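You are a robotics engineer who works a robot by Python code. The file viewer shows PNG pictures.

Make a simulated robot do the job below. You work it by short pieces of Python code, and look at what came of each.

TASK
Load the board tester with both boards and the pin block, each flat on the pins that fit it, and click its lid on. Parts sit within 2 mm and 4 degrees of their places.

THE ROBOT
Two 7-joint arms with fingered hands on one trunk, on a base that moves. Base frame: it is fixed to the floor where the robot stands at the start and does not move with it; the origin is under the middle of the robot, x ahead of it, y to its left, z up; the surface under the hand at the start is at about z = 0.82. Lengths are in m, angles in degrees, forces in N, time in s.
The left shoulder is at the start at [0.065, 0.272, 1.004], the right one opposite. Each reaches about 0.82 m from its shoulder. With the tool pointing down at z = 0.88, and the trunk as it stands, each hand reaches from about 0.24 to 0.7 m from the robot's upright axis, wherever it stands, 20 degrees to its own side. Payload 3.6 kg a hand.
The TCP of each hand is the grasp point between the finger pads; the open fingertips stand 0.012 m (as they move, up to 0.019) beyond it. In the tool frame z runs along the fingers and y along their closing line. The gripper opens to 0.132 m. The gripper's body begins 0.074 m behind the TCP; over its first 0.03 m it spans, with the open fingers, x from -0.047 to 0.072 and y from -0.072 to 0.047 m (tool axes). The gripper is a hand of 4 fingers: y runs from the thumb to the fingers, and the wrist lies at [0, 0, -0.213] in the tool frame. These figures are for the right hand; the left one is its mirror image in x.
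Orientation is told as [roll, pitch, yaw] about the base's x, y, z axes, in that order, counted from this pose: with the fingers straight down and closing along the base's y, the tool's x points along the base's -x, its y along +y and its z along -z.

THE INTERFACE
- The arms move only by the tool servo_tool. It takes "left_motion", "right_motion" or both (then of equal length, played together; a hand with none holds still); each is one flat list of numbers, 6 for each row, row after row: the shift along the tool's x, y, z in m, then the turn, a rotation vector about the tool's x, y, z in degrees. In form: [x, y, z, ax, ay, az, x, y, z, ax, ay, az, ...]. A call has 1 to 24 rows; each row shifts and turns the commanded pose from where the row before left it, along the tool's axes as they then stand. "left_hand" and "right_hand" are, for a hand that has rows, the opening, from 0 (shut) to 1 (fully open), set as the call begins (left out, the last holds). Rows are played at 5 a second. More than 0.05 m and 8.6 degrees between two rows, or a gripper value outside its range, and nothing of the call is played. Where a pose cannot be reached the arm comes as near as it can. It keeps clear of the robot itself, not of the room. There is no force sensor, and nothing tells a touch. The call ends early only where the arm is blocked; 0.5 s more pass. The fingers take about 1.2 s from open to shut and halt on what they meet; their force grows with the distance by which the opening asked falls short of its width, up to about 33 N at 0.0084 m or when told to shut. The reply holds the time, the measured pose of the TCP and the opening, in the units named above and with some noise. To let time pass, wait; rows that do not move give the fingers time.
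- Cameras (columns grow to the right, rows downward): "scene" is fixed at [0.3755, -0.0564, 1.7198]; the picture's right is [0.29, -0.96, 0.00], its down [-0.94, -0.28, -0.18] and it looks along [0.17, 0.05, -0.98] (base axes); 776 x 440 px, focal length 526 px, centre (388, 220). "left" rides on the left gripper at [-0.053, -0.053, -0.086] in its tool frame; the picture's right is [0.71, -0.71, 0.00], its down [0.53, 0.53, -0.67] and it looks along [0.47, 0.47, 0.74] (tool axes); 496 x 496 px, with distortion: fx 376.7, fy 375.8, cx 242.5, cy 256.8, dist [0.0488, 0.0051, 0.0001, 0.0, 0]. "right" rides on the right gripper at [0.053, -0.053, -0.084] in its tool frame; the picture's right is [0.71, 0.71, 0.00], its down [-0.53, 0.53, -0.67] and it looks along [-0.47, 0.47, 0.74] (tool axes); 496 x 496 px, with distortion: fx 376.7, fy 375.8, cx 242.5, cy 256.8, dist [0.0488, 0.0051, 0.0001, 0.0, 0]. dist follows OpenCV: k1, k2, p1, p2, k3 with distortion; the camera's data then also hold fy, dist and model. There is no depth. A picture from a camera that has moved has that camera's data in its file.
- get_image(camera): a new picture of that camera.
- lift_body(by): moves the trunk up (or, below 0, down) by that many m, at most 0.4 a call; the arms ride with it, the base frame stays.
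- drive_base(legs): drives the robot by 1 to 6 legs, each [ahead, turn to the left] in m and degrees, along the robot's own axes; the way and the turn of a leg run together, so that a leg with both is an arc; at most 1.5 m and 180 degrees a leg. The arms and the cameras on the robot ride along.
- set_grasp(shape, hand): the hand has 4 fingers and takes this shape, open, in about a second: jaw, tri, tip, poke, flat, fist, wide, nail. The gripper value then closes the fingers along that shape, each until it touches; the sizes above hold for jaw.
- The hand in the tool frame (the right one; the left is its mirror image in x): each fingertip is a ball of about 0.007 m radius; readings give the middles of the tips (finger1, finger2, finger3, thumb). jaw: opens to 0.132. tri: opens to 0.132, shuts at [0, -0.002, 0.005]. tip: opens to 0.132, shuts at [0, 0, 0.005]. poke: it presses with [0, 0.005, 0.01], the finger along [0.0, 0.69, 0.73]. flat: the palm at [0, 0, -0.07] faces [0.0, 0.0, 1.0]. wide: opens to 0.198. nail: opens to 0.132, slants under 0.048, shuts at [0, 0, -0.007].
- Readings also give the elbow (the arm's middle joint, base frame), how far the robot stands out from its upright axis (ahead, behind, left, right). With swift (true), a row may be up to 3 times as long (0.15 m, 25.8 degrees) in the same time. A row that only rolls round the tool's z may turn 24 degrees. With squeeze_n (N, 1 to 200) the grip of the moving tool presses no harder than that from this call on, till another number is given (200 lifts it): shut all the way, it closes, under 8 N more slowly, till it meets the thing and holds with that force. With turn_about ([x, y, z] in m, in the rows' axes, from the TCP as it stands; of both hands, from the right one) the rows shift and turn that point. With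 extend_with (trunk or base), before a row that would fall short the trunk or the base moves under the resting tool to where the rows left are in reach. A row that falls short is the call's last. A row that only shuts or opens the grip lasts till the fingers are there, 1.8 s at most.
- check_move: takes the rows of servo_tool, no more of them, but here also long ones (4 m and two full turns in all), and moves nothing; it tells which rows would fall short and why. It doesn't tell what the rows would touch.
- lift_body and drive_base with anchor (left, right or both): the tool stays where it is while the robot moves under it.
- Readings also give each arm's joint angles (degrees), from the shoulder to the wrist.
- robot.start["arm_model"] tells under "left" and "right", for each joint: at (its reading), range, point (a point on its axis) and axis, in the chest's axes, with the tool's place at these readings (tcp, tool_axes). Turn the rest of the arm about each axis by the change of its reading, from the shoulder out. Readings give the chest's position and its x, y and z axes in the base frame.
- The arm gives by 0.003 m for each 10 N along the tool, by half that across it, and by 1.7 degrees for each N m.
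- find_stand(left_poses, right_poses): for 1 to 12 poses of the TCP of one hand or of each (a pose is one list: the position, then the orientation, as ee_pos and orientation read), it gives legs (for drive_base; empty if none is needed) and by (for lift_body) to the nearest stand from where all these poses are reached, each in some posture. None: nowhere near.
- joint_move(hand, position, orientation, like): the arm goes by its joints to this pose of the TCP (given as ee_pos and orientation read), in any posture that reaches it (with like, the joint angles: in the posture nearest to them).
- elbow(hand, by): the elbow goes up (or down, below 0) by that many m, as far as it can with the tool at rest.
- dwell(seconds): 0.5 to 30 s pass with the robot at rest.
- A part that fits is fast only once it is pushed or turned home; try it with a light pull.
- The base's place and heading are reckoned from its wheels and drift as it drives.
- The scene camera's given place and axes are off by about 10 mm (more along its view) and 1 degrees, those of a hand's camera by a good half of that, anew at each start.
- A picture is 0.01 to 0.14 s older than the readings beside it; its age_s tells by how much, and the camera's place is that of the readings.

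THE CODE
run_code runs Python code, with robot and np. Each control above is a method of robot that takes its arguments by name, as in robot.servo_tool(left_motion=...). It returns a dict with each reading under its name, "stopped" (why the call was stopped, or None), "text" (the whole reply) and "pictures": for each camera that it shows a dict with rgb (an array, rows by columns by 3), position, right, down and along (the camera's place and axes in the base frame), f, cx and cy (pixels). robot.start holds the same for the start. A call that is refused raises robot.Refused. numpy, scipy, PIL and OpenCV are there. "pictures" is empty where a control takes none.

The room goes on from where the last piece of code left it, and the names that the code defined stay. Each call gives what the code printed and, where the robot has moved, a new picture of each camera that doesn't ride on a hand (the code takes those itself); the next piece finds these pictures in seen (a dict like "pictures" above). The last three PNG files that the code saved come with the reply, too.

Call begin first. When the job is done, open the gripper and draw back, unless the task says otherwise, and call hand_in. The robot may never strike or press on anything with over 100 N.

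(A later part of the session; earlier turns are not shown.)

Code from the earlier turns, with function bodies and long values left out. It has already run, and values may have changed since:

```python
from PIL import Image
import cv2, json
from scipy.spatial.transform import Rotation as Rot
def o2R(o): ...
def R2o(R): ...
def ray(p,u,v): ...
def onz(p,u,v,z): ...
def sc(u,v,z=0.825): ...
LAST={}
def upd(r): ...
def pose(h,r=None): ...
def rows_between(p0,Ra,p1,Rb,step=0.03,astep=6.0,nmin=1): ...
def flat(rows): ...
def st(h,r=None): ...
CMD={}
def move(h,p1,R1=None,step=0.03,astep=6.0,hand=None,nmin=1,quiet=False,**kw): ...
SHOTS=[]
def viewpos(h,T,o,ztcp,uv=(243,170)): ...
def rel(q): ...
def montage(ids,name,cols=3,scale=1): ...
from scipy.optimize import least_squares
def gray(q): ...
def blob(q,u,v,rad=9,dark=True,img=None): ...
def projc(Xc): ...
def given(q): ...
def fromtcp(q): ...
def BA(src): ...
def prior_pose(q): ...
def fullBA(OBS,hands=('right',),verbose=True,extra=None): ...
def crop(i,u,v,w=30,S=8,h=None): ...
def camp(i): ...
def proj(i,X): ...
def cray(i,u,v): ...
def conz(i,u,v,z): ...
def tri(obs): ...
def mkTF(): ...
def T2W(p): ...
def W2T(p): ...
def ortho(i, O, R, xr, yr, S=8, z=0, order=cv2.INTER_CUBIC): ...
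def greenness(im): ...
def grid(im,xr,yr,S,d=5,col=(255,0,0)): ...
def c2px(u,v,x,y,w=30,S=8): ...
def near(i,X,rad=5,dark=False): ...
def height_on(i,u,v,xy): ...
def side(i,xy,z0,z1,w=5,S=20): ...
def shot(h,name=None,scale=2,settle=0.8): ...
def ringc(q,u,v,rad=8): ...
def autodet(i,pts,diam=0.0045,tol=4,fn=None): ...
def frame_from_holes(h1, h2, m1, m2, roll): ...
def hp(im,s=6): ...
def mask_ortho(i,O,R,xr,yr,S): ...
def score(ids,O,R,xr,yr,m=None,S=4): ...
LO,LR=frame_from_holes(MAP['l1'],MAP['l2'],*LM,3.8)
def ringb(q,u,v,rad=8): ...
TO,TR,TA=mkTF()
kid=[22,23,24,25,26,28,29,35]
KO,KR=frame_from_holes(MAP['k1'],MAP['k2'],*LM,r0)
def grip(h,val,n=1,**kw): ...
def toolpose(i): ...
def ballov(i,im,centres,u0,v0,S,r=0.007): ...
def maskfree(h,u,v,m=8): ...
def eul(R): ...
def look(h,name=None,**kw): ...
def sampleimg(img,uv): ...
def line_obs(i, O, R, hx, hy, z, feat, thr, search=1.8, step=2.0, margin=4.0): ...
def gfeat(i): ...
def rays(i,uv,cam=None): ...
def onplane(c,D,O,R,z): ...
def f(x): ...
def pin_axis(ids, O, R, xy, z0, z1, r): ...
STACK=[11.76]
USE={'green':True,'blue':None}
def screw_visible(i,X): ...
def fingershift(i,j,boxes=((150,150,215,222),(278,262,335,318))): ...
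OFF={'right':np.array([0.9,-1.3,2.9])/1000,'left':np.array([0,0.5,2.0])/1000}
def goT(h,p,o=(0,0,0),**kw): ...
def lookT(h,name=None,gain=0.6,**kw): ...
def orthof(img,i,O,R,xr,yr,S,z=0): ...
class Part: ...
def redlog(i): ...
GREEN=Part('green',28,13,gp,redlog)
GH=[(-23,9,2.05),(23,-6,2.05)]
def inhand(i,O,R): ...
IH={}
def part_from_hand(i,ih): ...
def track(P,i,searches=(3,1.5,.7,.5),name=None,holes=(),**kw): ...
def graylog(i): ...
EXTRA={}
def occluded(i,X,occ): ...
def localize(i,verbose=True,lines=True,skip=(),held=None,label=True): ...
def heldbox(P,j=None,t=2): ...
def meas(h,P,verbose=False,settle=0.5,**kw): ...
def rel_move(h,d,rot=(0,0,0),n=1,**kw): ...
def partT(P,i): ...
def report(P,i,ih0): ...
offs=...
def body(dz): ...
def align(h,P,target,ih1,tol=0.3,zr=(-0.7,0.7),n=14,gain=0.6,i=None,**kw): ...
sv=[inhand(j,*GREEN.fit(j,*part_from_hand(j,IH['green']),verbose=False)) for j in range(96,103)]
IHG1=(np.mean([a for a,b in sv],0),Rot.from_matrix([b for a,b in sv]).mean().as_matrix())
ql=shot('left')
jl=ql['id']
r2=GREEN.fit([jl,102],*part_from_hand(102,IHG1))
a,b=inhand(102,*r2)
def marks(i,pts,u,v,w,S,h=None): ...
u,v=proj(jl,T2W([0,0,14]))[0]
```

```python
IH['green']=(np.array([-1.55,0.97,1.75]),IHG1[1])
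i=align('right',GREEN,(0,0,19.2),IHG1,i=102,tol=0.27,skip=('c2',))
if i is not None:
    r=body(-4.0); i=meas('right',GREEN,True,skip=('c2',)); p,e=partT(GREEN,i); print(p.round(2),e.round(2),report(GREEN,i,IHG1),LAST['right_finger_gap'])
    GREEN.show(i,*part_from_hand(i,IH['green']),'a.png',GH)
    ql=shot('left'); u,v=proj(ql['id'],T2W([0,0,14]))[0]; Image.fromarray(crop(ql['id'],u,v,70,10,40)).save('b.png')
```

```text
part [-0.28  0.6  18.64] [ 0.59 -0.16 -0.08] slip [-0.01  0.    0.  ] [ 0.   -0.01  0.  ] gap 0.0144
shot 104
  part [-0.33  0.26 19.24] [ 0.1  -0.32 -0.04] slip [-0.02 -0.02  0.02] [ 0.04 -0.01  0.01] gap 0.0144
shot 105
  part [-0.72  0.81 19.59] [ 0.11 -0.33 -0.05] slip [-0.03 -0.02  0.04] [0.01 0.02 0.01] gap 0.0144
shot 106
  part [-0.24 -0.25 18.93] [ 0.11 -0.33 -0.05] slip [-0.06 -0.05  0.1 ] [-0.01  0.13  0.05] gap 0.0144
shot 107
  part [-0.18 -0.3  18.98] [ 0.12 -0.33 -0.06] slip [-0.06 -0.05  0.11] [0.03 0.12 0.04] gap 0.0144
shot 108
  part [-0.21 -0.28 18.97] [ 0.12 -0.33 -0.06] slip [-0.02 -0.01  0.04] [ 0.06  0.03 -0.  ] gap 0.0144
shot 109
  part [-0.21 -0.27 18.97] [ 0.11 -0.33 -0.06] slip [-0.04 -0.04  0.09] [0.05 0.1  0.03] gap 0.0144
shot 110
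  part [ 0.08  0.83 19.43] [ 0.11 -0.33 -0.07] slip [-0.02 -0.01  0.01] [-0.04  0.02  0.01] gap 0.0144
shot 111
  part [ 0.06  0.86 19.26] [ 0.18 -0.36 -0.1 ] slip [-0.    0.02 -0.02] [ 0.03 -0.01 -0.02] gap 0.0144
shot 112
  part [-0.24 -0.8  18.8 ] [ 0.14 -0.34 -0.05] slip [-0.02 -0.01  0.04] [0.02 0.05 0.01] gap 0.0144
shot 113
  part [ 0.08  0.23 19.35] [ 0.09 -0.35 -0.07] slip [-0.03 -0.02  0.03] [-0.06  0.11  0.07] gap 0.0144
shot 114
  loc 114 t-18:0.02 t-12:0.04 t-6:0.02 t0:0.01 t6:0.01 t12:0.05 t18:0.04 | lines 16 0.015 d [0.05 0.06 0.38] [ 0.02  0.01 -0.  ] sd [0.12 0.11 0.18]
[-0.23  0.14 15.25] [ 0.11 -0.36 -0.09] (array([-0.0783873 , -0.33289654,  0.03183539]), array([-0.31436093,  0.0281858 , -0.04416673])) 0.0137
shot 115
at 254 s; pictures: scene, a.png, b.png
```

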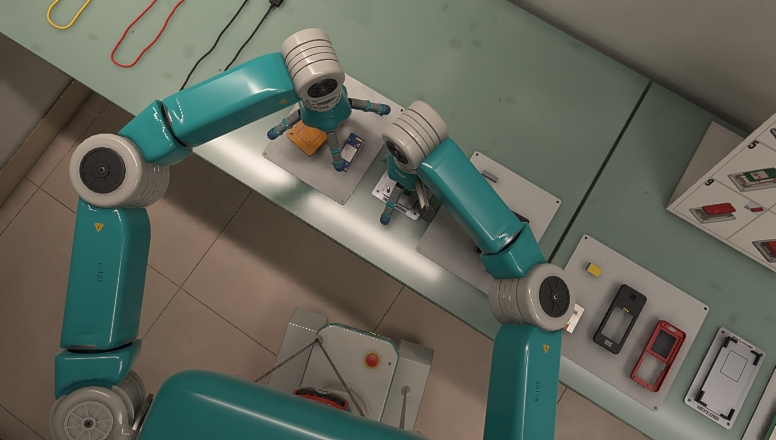

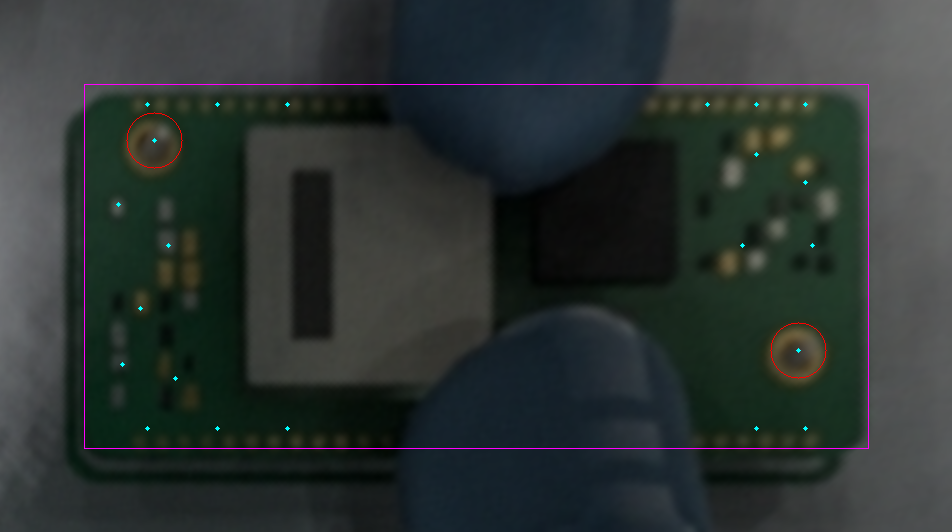

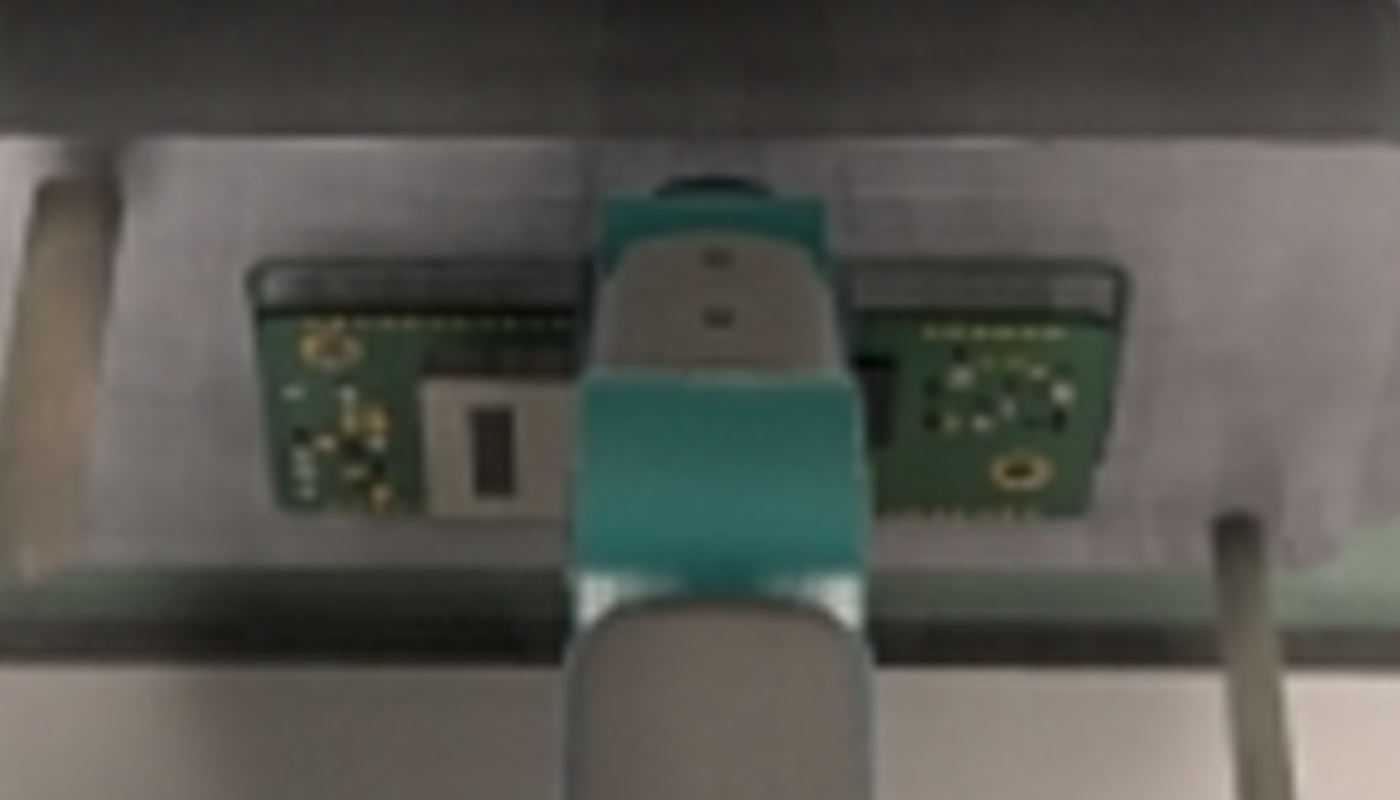

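```python
r=body(-1.3); i=meas('right',GREEN,True,skip=('c2',)); r=track(GREEN,i); print(W2T(toolpose(i)[0]))
for v in (0.14,0.19,0.24,0.30):
    grip('right',v,2); i=meas('right',GREEN,False,skip=('c2',)); r=track(GREEN,i)
GREEN.show(i,*r,'a.png',GH)
Image.fromarray(SHOTS[i]['rgb']).resize((992,992),Image.BICUBIC).save('c.png')
ql=shot('left'); u,v=proj(ql['id'],T2W([0,0,14]))[0]; Image.fromarray(crop(ql['id'],u,v,70,10,40)).save('b.png')
```

```text
shot 116
  loc 116 top1:0.50 t-18:0.07 t-12:0.04 t-6:0.01 t0:0.01 t6:0.05 t12:0.08 t18:0.07 | lines 0  d [ 0.1   0.03 -0.7 ] [ 0.03 -0.02 -0.  ] sd [0.11 0.12 0.18]
   green n 20 med 0.68 T [-0.15  0.09 12.95] [-0.19 -0.8  -0.22] sd [0.11 0.07 0.19] [0.15 0.22 0.1 ]
   in hand [-1.45  0.87  1.39] [ 1.1  -0.66 -0.21] gap 0.0136
[ 1.30381758 -0.80453709 11.5886275 ]
right grip 0.14 gap 0.019 tips [[0.0962, 0.0003, -0.0088], [-0.0001, 0.017, -0.0062], [-0.0959, -0.0003, -0.0095], [0.0006, -0.0164, -0.0057]] None
shot 117
   green n 27 med 0.97 T [-0.22  0.42 12.88] [ 1.43 -0.04 -0.05] sd [0.08 0.06 0.14] [0.14 0.18 0.1 ]
   in hand [-1.54  1.52  0.61] [ 2.75  0.11 -0.03] gap 0.0193
right grip 0.19 gap 0.0265 tips [[0.0963, 0.0003, -0.0099], [0.0002, 0.0213, -0.0064], [-0.0959, -0.0003, -0.0095], [-0.0002, -0.0191, -0.007]] None
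shot 118
   green n 25 med 0.85 T [-0.09  0.47 12.41] [ 0.05 -0.29 -0.19] sd [0.08 0.05 0.13] [0.11 0.16 0.08]
   in hand [-1.35  1.53 -0.18] [ 1.35 -0.1  -0.09] gap 0.0266
right grip 0.24 gap 0.0331 tips [[0.0963, 0.0003, -0.0099], [0.0006, 0.0248, -0.0067], [-0.0959, -0.0003, -0.0095], [-0.0005, -0.0218, -0.007]] None
shot 119
   green n 29 med 0.88 T [-0.12  0.4  12.38] [-0.08 -0.17 -0.22] sd [0.07 0.04 0.11] [0.1  0.14 0.07]
   in hand [-1.44  1.49 -0.11] [ 1.33 -0.1  -0.07] gap 0.0327
right grip 0.3 gap 0.0412 tips [[0.0963, 0.0003, -0.0099], [0.0002, 0.0277, -0.0071], [-0.0959, -0.0003, -0.0095], [0.0005, -0.0269, -0.0068]] None
shot 120
   green n 30 med 0.79 T [-0.09  0.45 12.32] [-0.04 -0.02 -0.14] sd [0.07 0.04 0.11] [0.11 0.13 0.06]
   in hand [-1.37  1.6  -0.17] [ 1.38 -0.   -0.04] gap 0.0408
shot 121
at 263 s; pictures: scene, a.png, c.png, b.png
```

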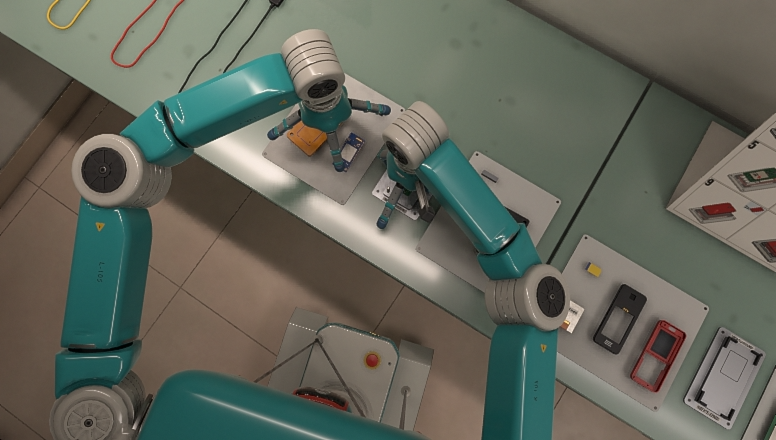

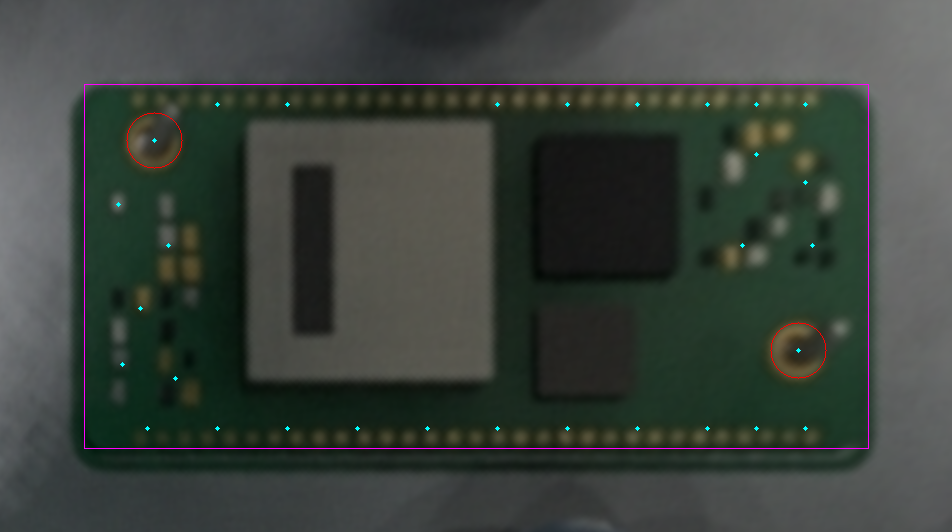

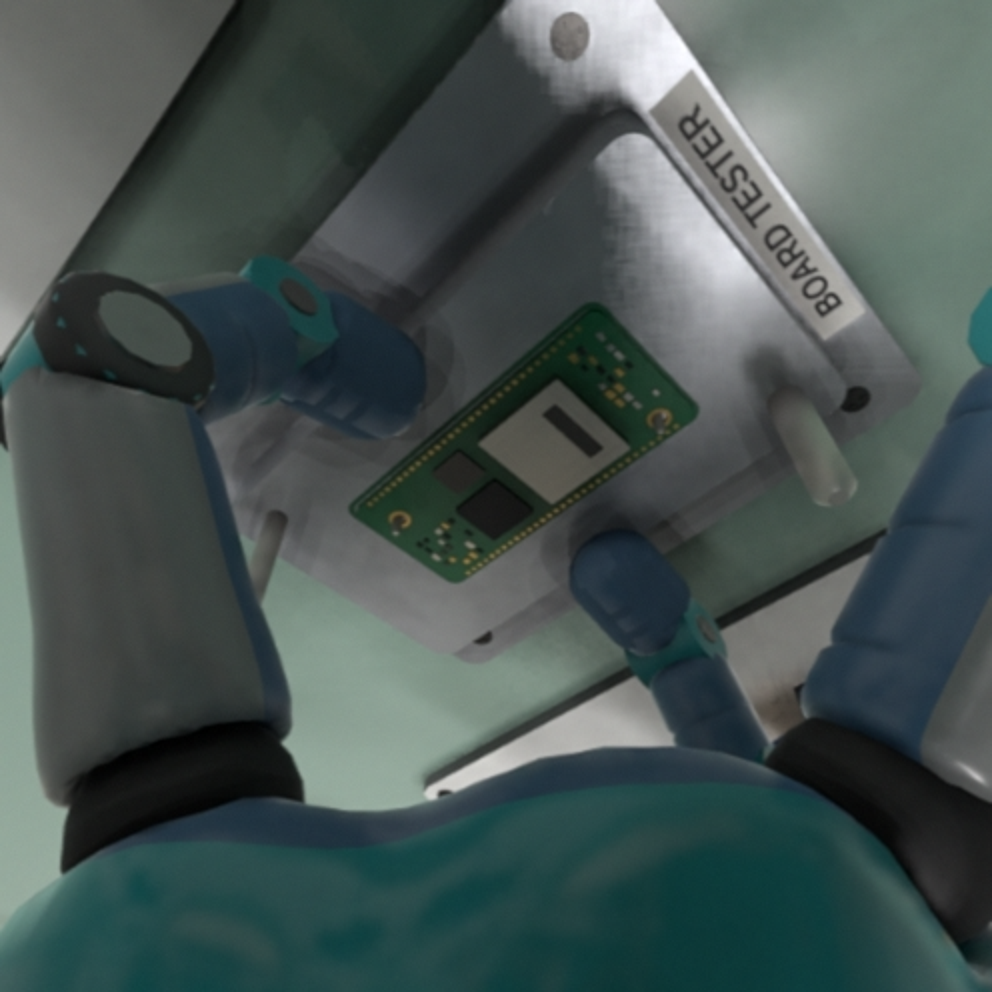

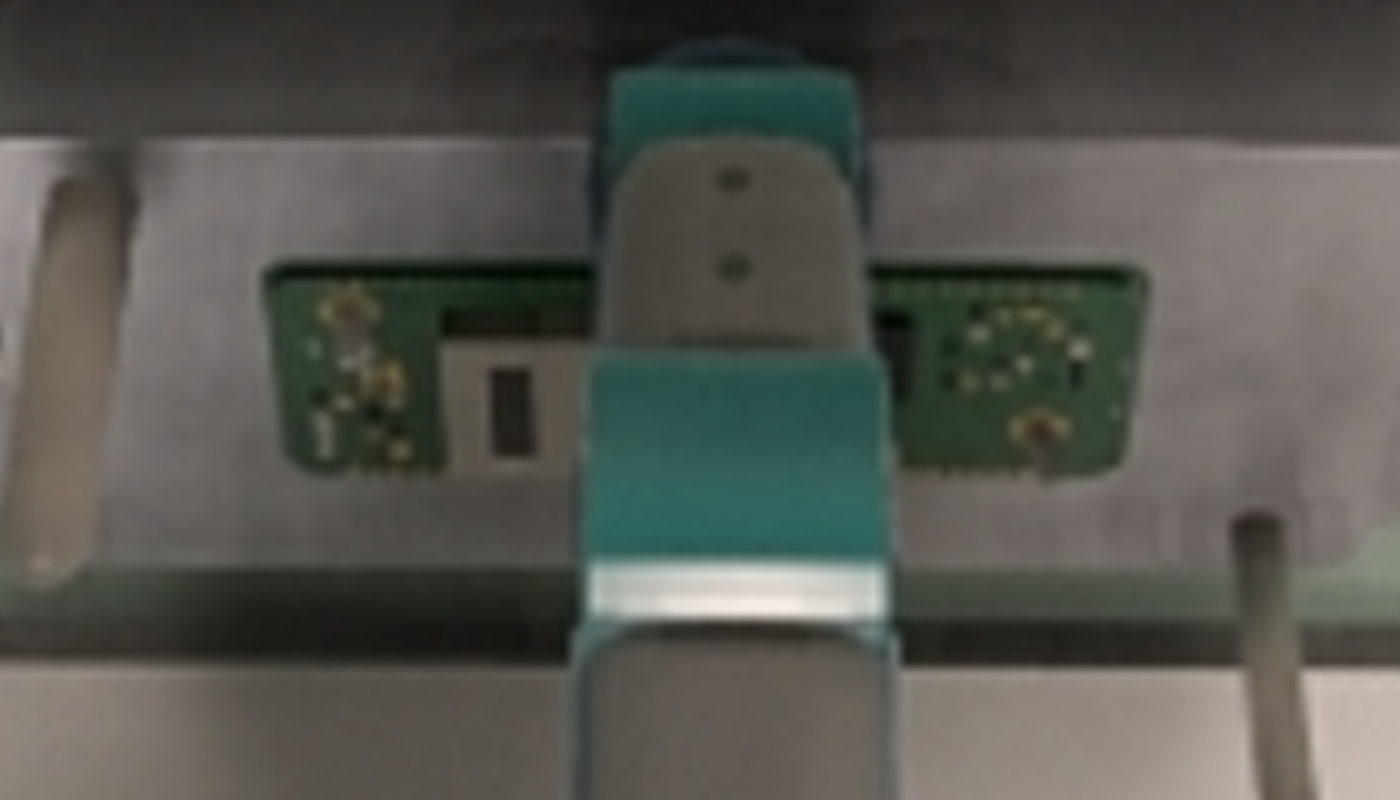

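```python
rel_move('right',(0,0,12),n=3); rel_move('right',(0,0,50))
r=upd(robot.elbow(hand='right',by=0.1)); st('right'); print(r['right_elbow'],r['left_elbow'],r['chest position'])
grip('right',1.0,4,squeeze_n=200)
USE['green']=False
STACK[0]=13
vs=[]
for o in ([0,0,-15],[0,0,-75],[0,0,45]):
    move('right',viewpos('right',T2W([0,0,12]),o,0.895,(243,170)),o,quiet=True); vs.append(meas('right',None,True))
G1=GREEN.fit(vs,T2W([0,0,13]),TR)
Image.fromarray(np.vstack([GREEN.show(j,*G1,None,GH,10) for j in vs])).save('a.png')
move('right',[0.56,-0.27,0.99],[0,0,-15],quiet=True); st('right')
```

```text
right t 266.1 pos [0.6152, -0.0262, 0.8965] ori [-1.4, -0.2, -15.2] gap 0.0394 J [121.3, 27.3, -93.8, 63.4, 119.4, -87.5, -17.4] stopped None
[0.4402, -0.2537, 1.1145] [0.4541, 0.3341, 1.0442] [0.1095, 0.0005, 0.9683]
right grip 1.0 gap 0.1317 tips [[0.0963, 0.0003, -0.0099], [-0.0003, 0.0717, 0.0053], [-0.0959, -0.0003, -0.0095], [-0.0001, -0.0727, 0.0047]] None
shot 122
  loc 122 Lfl:0.20 Lfr:0.18 c2:0.10 c3:0.12 top1:0.17 t-18:0.07 t-12:0.06 t-6:0.03 t0:0.00 t6:0.04 t12:0.06 t18:0.16 | lines 0  d [-0.91 -0.28 -0.34] [ 0.18 -0.02  0.04] sd [0.13 0.16 0.12]
shot 123
  loc 123 Lfr:0.03 Rfl:0.09 c1:0.10 c2:0.08 c3:0.04 c4:0.20 t-18:0.08 t-12:0.07 t-6:0.05 t0:0.01 t6:0.02 t12:0.02 t18:0.02 | lines 0  d [-0.75  0.38  0.31] [-0.03 -0.   -0.03] sd [0.11 0.12 0.13]
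shot 124
  loc 124 Lnr:0.01 c2:0.11 c3:0.12 k2:0.17 | lines 0  d [ 0.18 -0.57  0.14] [-0.02  0.02 -0.06] sd [0.17 0.12 0.15]
   green n 97 med 0.94 T [-0.23  0.34 12.77] [0.05 0.22 0.  ] sd [0.01 0.01 0.02] [0.09 0.06 0.03]
right t 279.9 pos [0.559, -0.2669, 0.9936] ori [-0.1, 0.2, -15.0] gap 0.1317 J [126.6, 69.7, -92.2, 91.0, 120.9, -98.0, -28.2] stopped None
at 280 s; pictures: scene, a.png
```

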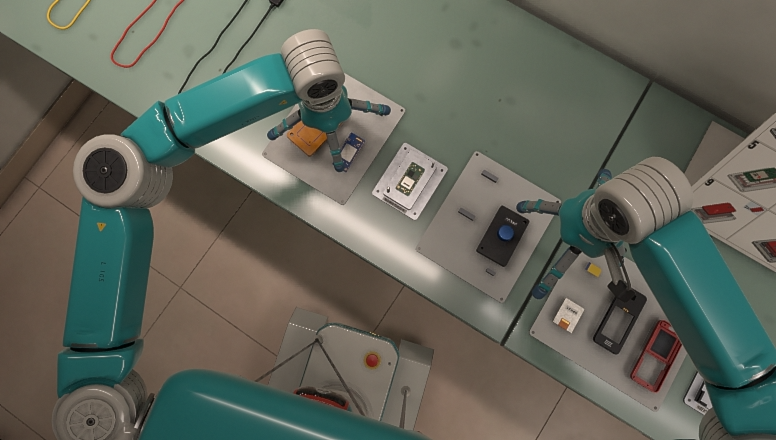

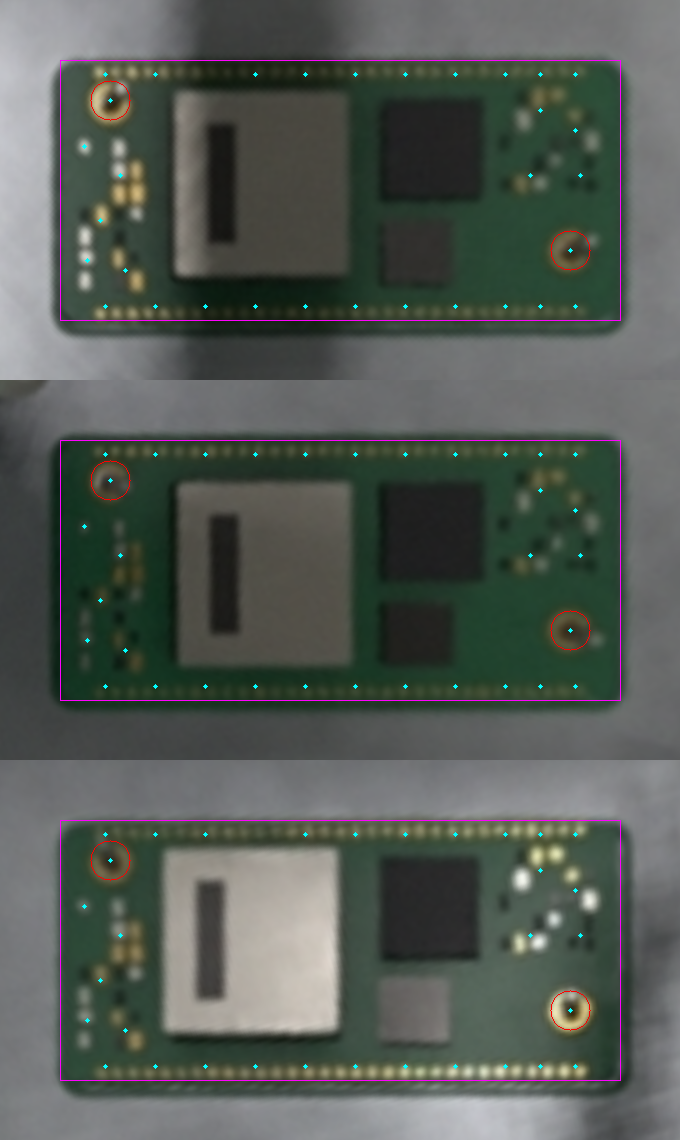

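```python
goT('left',[-5,190,120],(0,0,135))
r=upd(robot.elbow(hand='left',by=0.08)); st('left'); print(r['left_elbow'])
goT('left',[-5,190,120],(0,0,-8.6),astep=8); st('left')
ids=[]
for shp in ('tri','tip'):
    r=upd(robot.set_grasp(shape=shp,hand='left')); print(shp,r['left_fingertips'])
    for v in (0.52,0.42):
        grip('left',v,4); ids.append(shot('left')['id'])
montage(ids,'a.png',2,1.4)
```

```text
left t 282.3 pos [0.6602, 0.1585, 0.9438] ori [0.1, -0.1, 120.0] gap 0.1317 J [129.0, 39.9, -112.9, 60.2, -46.7, 86.3, 65.9] stopped None
[0.4139, 0.3127, 1.1589]
left t 286.3 pos [0.657, 0.1591, 0.9427] ori [0.2, 0.0, -23.8] gap 0.1317 J [120.2, 42.6, -93.1, 61.9, -62.3, 94.0, -71.3] stopped None
tri [[-0.0741, 0.0004, 0.0043], [0.0006, 0.0727, 0.0048], [0.0745, -0.0004, 0.0045], [0.0002, -0.0731, 0.0051]]
left grip 0.52 gap 0.0687 tips [[-0.0408, 0.0001, 0.0045], [-0.0009, 0.0414, 0.0052], [0.0403, 0.0, 0.0052], [0.0002, -0.0416, 0.005]] None
shot 125
left grip 0.42 gap 0.055 tips [[-0.035, -0.0004, 0.0051], [-0.0002, 0.0334, 0.0047], [0.0339, -0.0006, 0.0049], [0.0, -0.0345, 0.0051]] None
shot 126
tip [[-0.093, 0.0003, -0.0065], [-0.0004, 0.0714, 0.0049], [0.093, -0.0005, -0.0063], [0.0001, -0.0715, 0.005]]
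left grip 0.52 gap 0.0688 tips [[-0.0959, -0.0002, -0.0102], [0.0001, 0.0408, 0.0047], [0.0958, 0.0002, -0.0098], [-0.0004, -0.0412, 0.0049]] None
shot 127
left grip 0.42 gap 0.055 tips [[-0.094, -0.0001, -0.0076], [-0.0004, 0.0344, 0.005], [0.0944, -0.0005, -0.0075], [0.0001, -0.0336, 0.0054]] None
shot 128
at 300 s; pictures: scene, a.png
```

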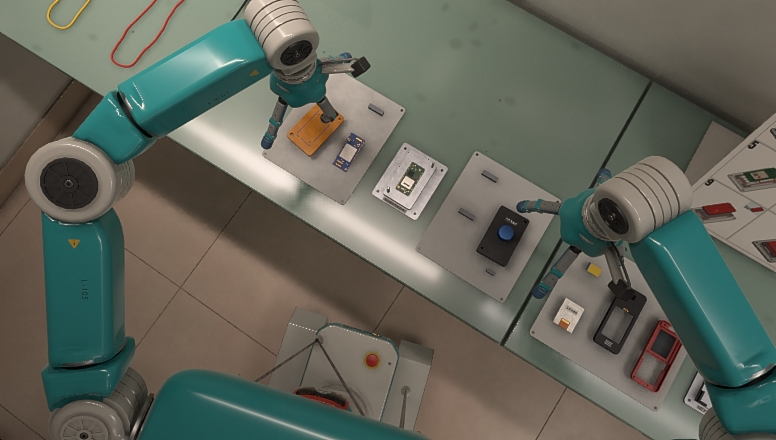

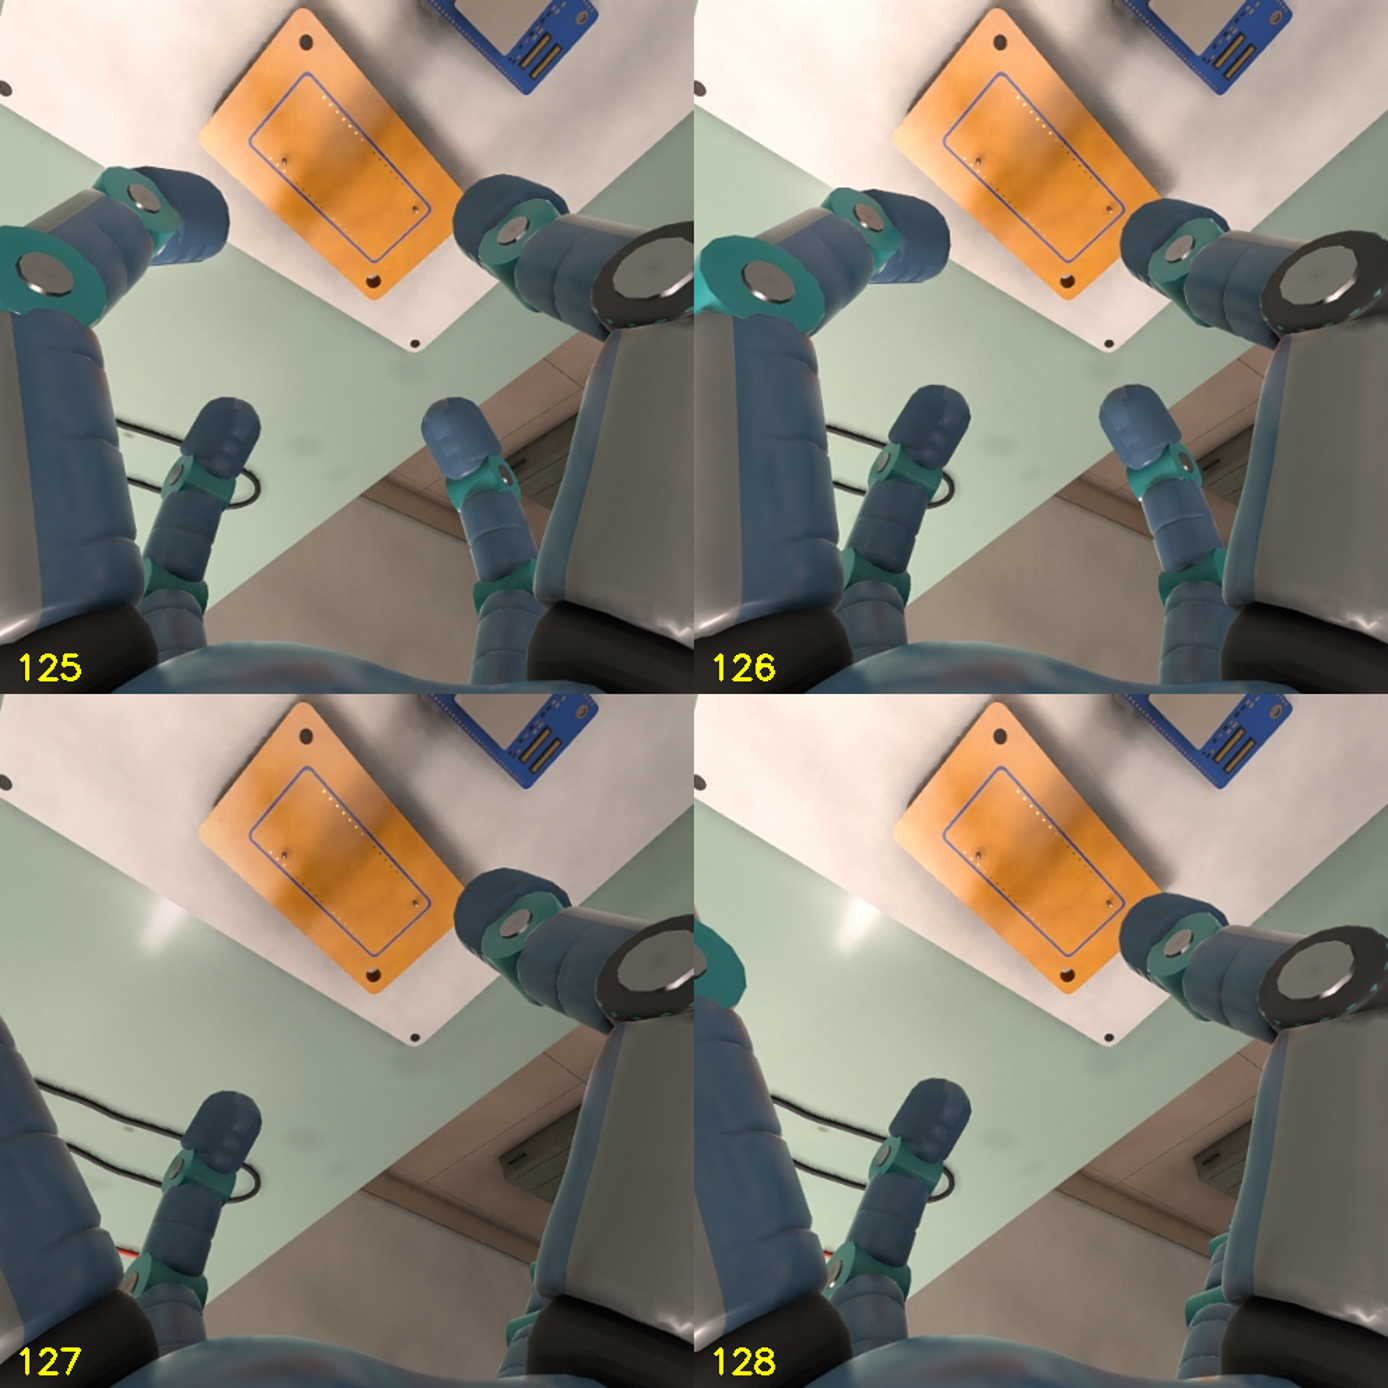

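```python
def bfeat(i):
    im=SHOTS[i]['rgb'].astype(float); return -np.log(im[...,0]+10)
# thickness: rectify the side faces
Rs=KR@np.array([[1,0,0],[0,0,-1],[0,1,0.]]); 
A=grid(ortho(25,KO+KR@[0,-0.028,0],Rs,(-50,50),(-16,4),14),(-50,50),(-16,4),14,2)
B=grid(ortho(29,KO+KR@[0,0.028,0],Rs,(-50,50),(-16,4),14),(-50,50),(-16,4),14,2)
Rl=LR@np.array([[1,0,0],[0,0,-1],[0,1,0.]])
C=grid(np.clip(ortho(3,LO+LR@[0,0.028,0],Rl,(-50,50),(-16,4),14)*2.0,0,255).astype(np.uint8),(-50,50),(-16,4),14,2)
D=grid(np.clip(ortho(44,LO+LR@[0,-0.028,0],Rl,(-50,50),(-16,24),14)*2.0,0,255).astype(np.uint8),(-50,50),(-16,24),14,2)
Image.fromarray(np.vstack([A,B,C,D])).save('a.png')
KL={i:line_obs(i,KO,KR,33.45,15.45,0,bfeat(i),0.15) for i in kid}
def f(x):
    res=[]
    for i,ob in KL.items():
        c,D=rays(i,[o[2] for o in ob]); N=np.array([o[1] for o in ob])
        R=KR@Rot.from_rotvec(x[5:8]).as_matrix(); P=onplane(c,D,KO+KR@[x[3]/1000,x[4]/1000,0],R,x[2])
        res.append((P*N).sum(1)-np.abs(N[:,0])*x[0]-np.abs(N[:,1])*x[1])
    return np.concatenate(res)
s=least_squares(f,[33.45,15.45,0,0,0,0,0,0],loss='soft_l1',f_scale=0.05); print(s.x[:5].round(3),np.degrees(s.x[5:]).round(2),np.median(abs(s.fun)),len(s.fun)); KS=s.x
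```

```text
[ 3.3433e+01  1.5465e+01  2.4000e-02  4.0000e-03 -8.0000e-03] [ 0.01  0.04 -0.03] 0.02050394343216322 792
at 300 s; pictures: a.png
```

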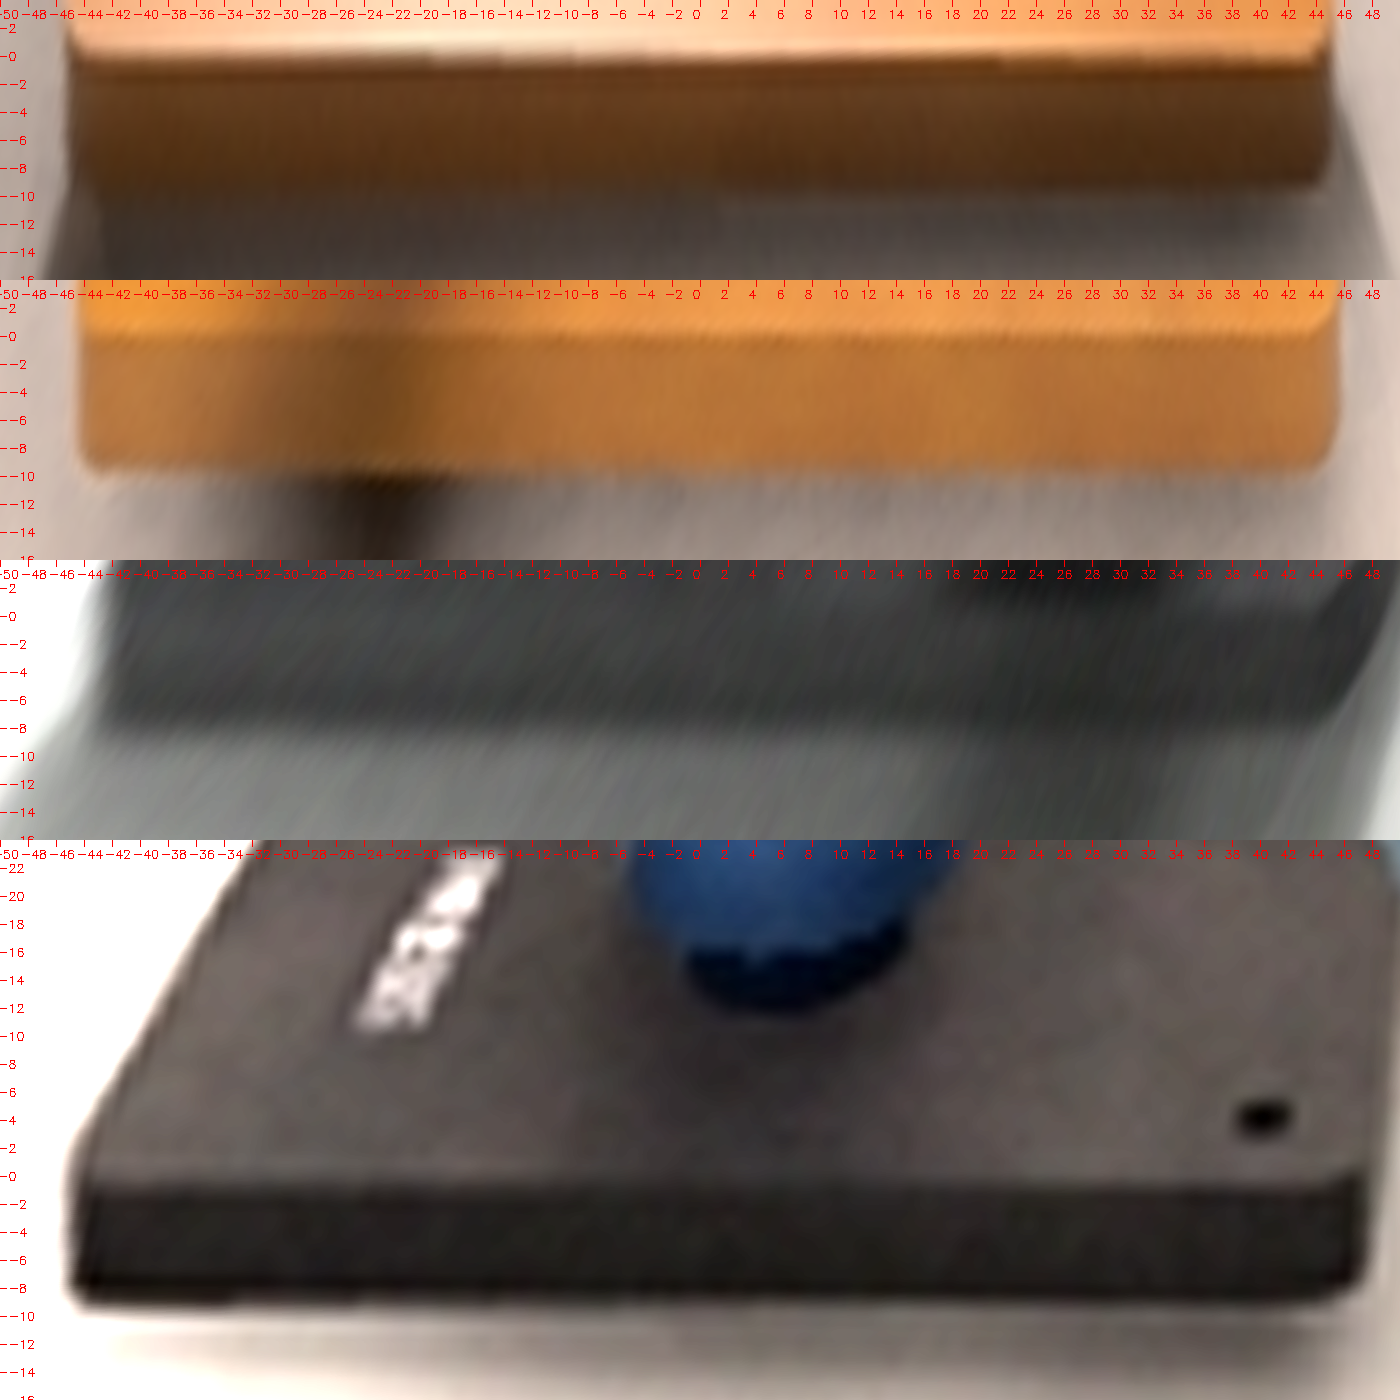

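```python
class Block:
    name='block'; hx=47; hy=28; xr=(-53,53); yr=(-34,34); last={}
    holes=[(-38.95,21.0,3.25),(38.95,-21.0,2.25)]
    def fit(s,ids,O,R,searches=(1.8,0.6),verbose=True,useholes=True,**kw):
        ids=np.atleast_1d(ids); Op,Rp=O.copy(),R.copy()
        for se in searches:
            pre={};hs={};n=0
            for i in ids:
                ob=line_obs(i,O,R,KS[0],KS[1],0,bfeat(i),0.15,search=se)
                im=SHOTS[i]['rgb'].astype(float)
                def orange(o):
                    uv=proj(i,O+(o[0]+np.outer([-2.5-se/2,2.5+se/2],o[1]))@R.T/1000); return (sampleimg(im[...,0],uv)>1.15*sampleimg(im[...,2],uv)).all()
                ob=[o for o in ob if orange(o)]
                if len(ob)>3: pre[i]=(rays(i,[o[2] for o in ob]),np.array([o[0] for o in ob]),np.array([o[1] for o in ob])); n+=len(ob)
            if n<10: print('too few',n); return None
            def f(x):
                O2=O+x[:3]; R2=Rot.from_rotvec(x[3:]).as_matrix()@R; r=[]
                for i,((c,D),P,N) in pre.items(): r.append(((onplane(c,D,O2,R2,0)-P)*N).sum(1)/0.05)
                r.append(Rp.T@(O2-Op)*1000/5); r.append(np.degrees(Rot.from_matrix(Rp.T@R2).as_rotvec())/5)
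                return np.concatenate(r)
            so=least_squares(f,np.zeros(6),x_scale=[.001]*3+[.02]*3,loss='soft_l1',f_scale=1)
            so=least_squares(f,so.x,x_scale=[.001]*3+[.02]*3,loss='cauchy',f_scale=1.5)
            O=O+so.x[:3]; R=Rot.from_rotvec(so.x[3:]).as_matrix()@R
        sd=np.sqrt(np.diag(np.linalg.inv(so.jac.T@so.jac)))
        if verbose: print('  ',s.name,'n',n,'med',np.median(abs(so.fun[:-6])).round(2),'T',W2T(O).round(2),eul(TR.T@R).round(2),'sd',(sd[:3]*1000).round(2),np.degrees(sd[3:]).round(2))
        return O,R
    show=Part.show
BLOCK=Block()
for j in (22,23,28,68): BLOCK.fit(j,KO,KR)
print(eul(TR.T@KR))
EXTRA.pop('k1'); EXTRA.pop('k2')
ok=(7.5,2.7,-8.63); Rk=TR@Rot.from_euler('xyz',ok,degrees=True).as_matrix()
def Kp(dz): return W2T(KO+KR@[0,0,-0.0033]+Rk@[0,0,0.005+dz/1000])
grip('left',0.485,3)
OFF['left']=np.mean([toolpose(j)[0]-SHOTS[j]['cmd'][0] for j in (127,128)],0); print(OFF['left'])
goT('left',Kp(45),ok); i=lookT('left',lines=False,label=False); r=BLOCK.fit(i,KO,KR); print(inhand(i,*r)[0],eul(inhand(i,*r)[1]))
goT('left',Kp(15),ok,step=0.01); i=lookT('left','a.png',lines=False,label=False); r=BLOCK.fit(i,KO,KR); print(inhand(i,*r)[0],eul(inhand(i,*r)[1]))
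```

```text
block n 106 med 0.16 T [ -8.14 190.42  15.95] [ 8.9   2.78 -8.66] sd [0.02 0.04 0.09] [0.15 0.06 0.03]
   block n 106 med 0.27 T [ -8.07 190.45  15.89] [ 8.95  3.05 -8.52] sd [0.02 0.03 0.05] [0.1  0.17 0.08]
   block n 106 med 0.21 T [ -8.1  190.45  15.99] [ 8.77  2.75 -8.65] sd [0.04 0.01 0.1 ] [0.09 0.11 0.02]
   block n 106 med 0.13 T [ -8.13 190.59  16.16] [ 8.95  2.65 -8.57] sd [0.02 0.01 0.03] [0.07 0.09 0.04]
[ 8.92727039  2.68916474 -8.63320054]
left grip 0.485 gap 0.0639 tips [[-0.0931, 0.0002, -0.0061], [0.0005, 0.0375, 0.0051], [0.0933, -0.0007, -0.0066], [-0.0001, -0.0391, 0.005]] None
[-0.00138496  0.00155664  0.00091281]
shot 129
  loc 129 Lnl:0.02 | lines 0  d [-0.14 -0.72 -0.71] [-0.03 -0.01  0.01] sd [0.37 0.58 0.52]
  tool in T [ -7.2  184.95  63.26] [ 7.35  2.84 -8.64] | minus cmd [-1.5   2.4   2.01] tips [  0.5  37.5   5.1  -0.1 -39.1   5. ]
   block n 106 med 0.17 T [ -8.35 190.61  15.59] [ 8.98  2.82 -8.66] sd [0.01 0.05 0.08] [0.11 0.06 0.04]
[  0.38197985  -0.72212595 -48.01111865] [ 1.63514717 -0.02933625 -0.01490198]
shot 130
  loc 130 Lnl:0.01 | lines 0  d [-0.46 -0.34 -0.1 ] [-0.01  0.01  0.02] sd [0.35 0.5  0.38]
  tool in T [ -8.25 188.4   32.62] [ 7.41  2.73 -8.61] | minus cmd [-1.97  2.35  1.74] tips [  0.5  37.5   5.1  -0.1 -39.1   5. ]
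   block n 106 med 0.17 T [ -8.03 190.39  15.98] [ 9.02  2.71 -8.66] sd [0.01 0.05 0.06] [0.08 0.04 0.04]
[  0.70766906  -0.15548053 -16.74784386] [ 1.61195912 -0.02006562 -0.0399921 ]
at 305 s; pictures: scene, a.png
```

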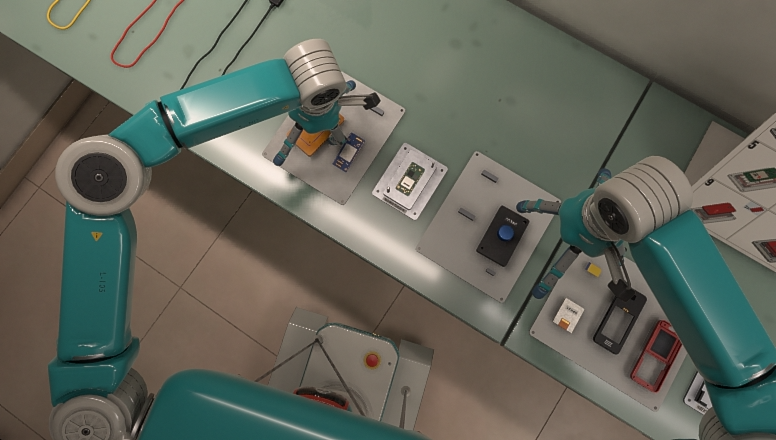

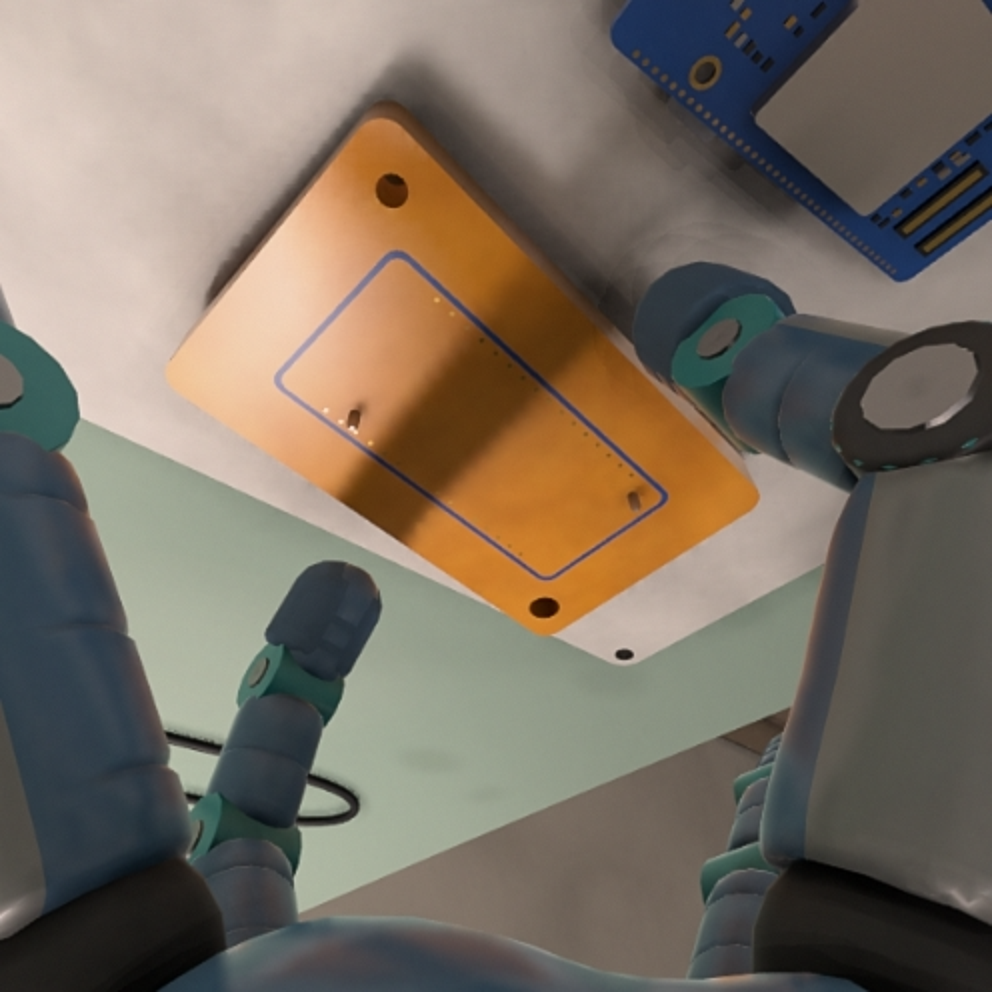

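```python
goT('left',Kp(5),ok,step=0.005); i=lookT('left',lines=False,label=False); r=BLOCK.fit(i,KO,KR); print(inhand(i,*r)[0],eul(inhand(i,*r)[1]))
goT('left',Kp(0.3),ok,step=0.003); i=lookT('left','a.png',lines=False,label=False,gain=0); r=BLOCK.fit(i,KO,KR); print(inhand(i,*r)[0],eul(inhand(i,*r)[1]))
IH['block']=inhand(i,*r)
if abs(IH['block'][0][1])<2 and abs(IH['block'][0][2]+2)<1.6:
    grip('left',0.0,1,squeeze_n=15); i=lookT('left','b.png',lines=False,label=False,gain=0); r=track(BLOCK,i,(3,1.5,0.6))
```

```text
shot 131
  loc 131 Lnl:0.01 | lines 0  d [-0.28 -0.27 -0.15] [-0.01  0.    0.01] sd [0.34 0.49 0.35]
  tool in T [ -7.12 188.59  22.98] [ 7.46  2.77 -8.57] | minus cmd [-1.24  1.04  2.11] tips [  0.5  37.5   5.1  -0.1 -39.1   5. ]
   block n 106 med 0.16 T [ -7.46 189.86  16.24] [ 9.07  2.75 -8.61] sd [0.01 0.05 0.05] [0.08 0.04 0.04]
[-0.19542304  0.31242455 -6.86004411] [ 1.60270926 -0.02441729 -0.03857377]
shot 132
  loc 132 Lnl:0.01 | lines 0  d [ 0.05 -0.33 -0.67] [-0.02 -0.01  0.  ] sd [0.35 0.52 0.38]
  tool in T [ -8.51 191.37  17.3 ] [ 7.18  2.73 -8.55] | minus cmd [-1.59  2.72  1.35] tips [  0.5  37.5   5.1  -0.1 -39.1   5. ]
   block n 106 med 0.15 T [ -8.49 190.95  15.59] [ 8.93  2.76 -8.6 ] sd [0.01 0.04 0.05] [0.07 0.04 0.04]
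[ 0.15825123 -0.62402711 -1.64121378] [ 1.75367694  0.02191521 -0.06153876]
left grip 0.0 gap 0.0529 tips [[-0.0861, -0.0002, -0.0006], [-0.0005, 0.0329, 0.0039], [0.0858, 0.0005, 0.0], [-0.0003, -0.0317, 0.0056]] None
shot 133
  loc 133 Lnl:0.01 | lines 0  d [0.2  0.2  0.12] [ 0.01 -0.   -0.01] sd [0.34 0.49 0.34]
  tool in T [ -7.84 191.43  16.24] [ 7.37  2.87 -8.64] | minus cmd [-0.93  2.6   0.28] tips [  1.   32.1   4.9  -0.3 -31.7   5.6]
   block n 106 med 0.14 T [ -7.51 191.37  15.46] [ 8.52  3.24 -8.66] sd [0.01 0.04 0.05] [0.07 0.04 0.04]
   in hand [ 0.37 -0.1  -0.75] [ 1.16  0.37 -0.07] gap 0.0524
at 310 s; pictures: scene, a.png, b.png
```

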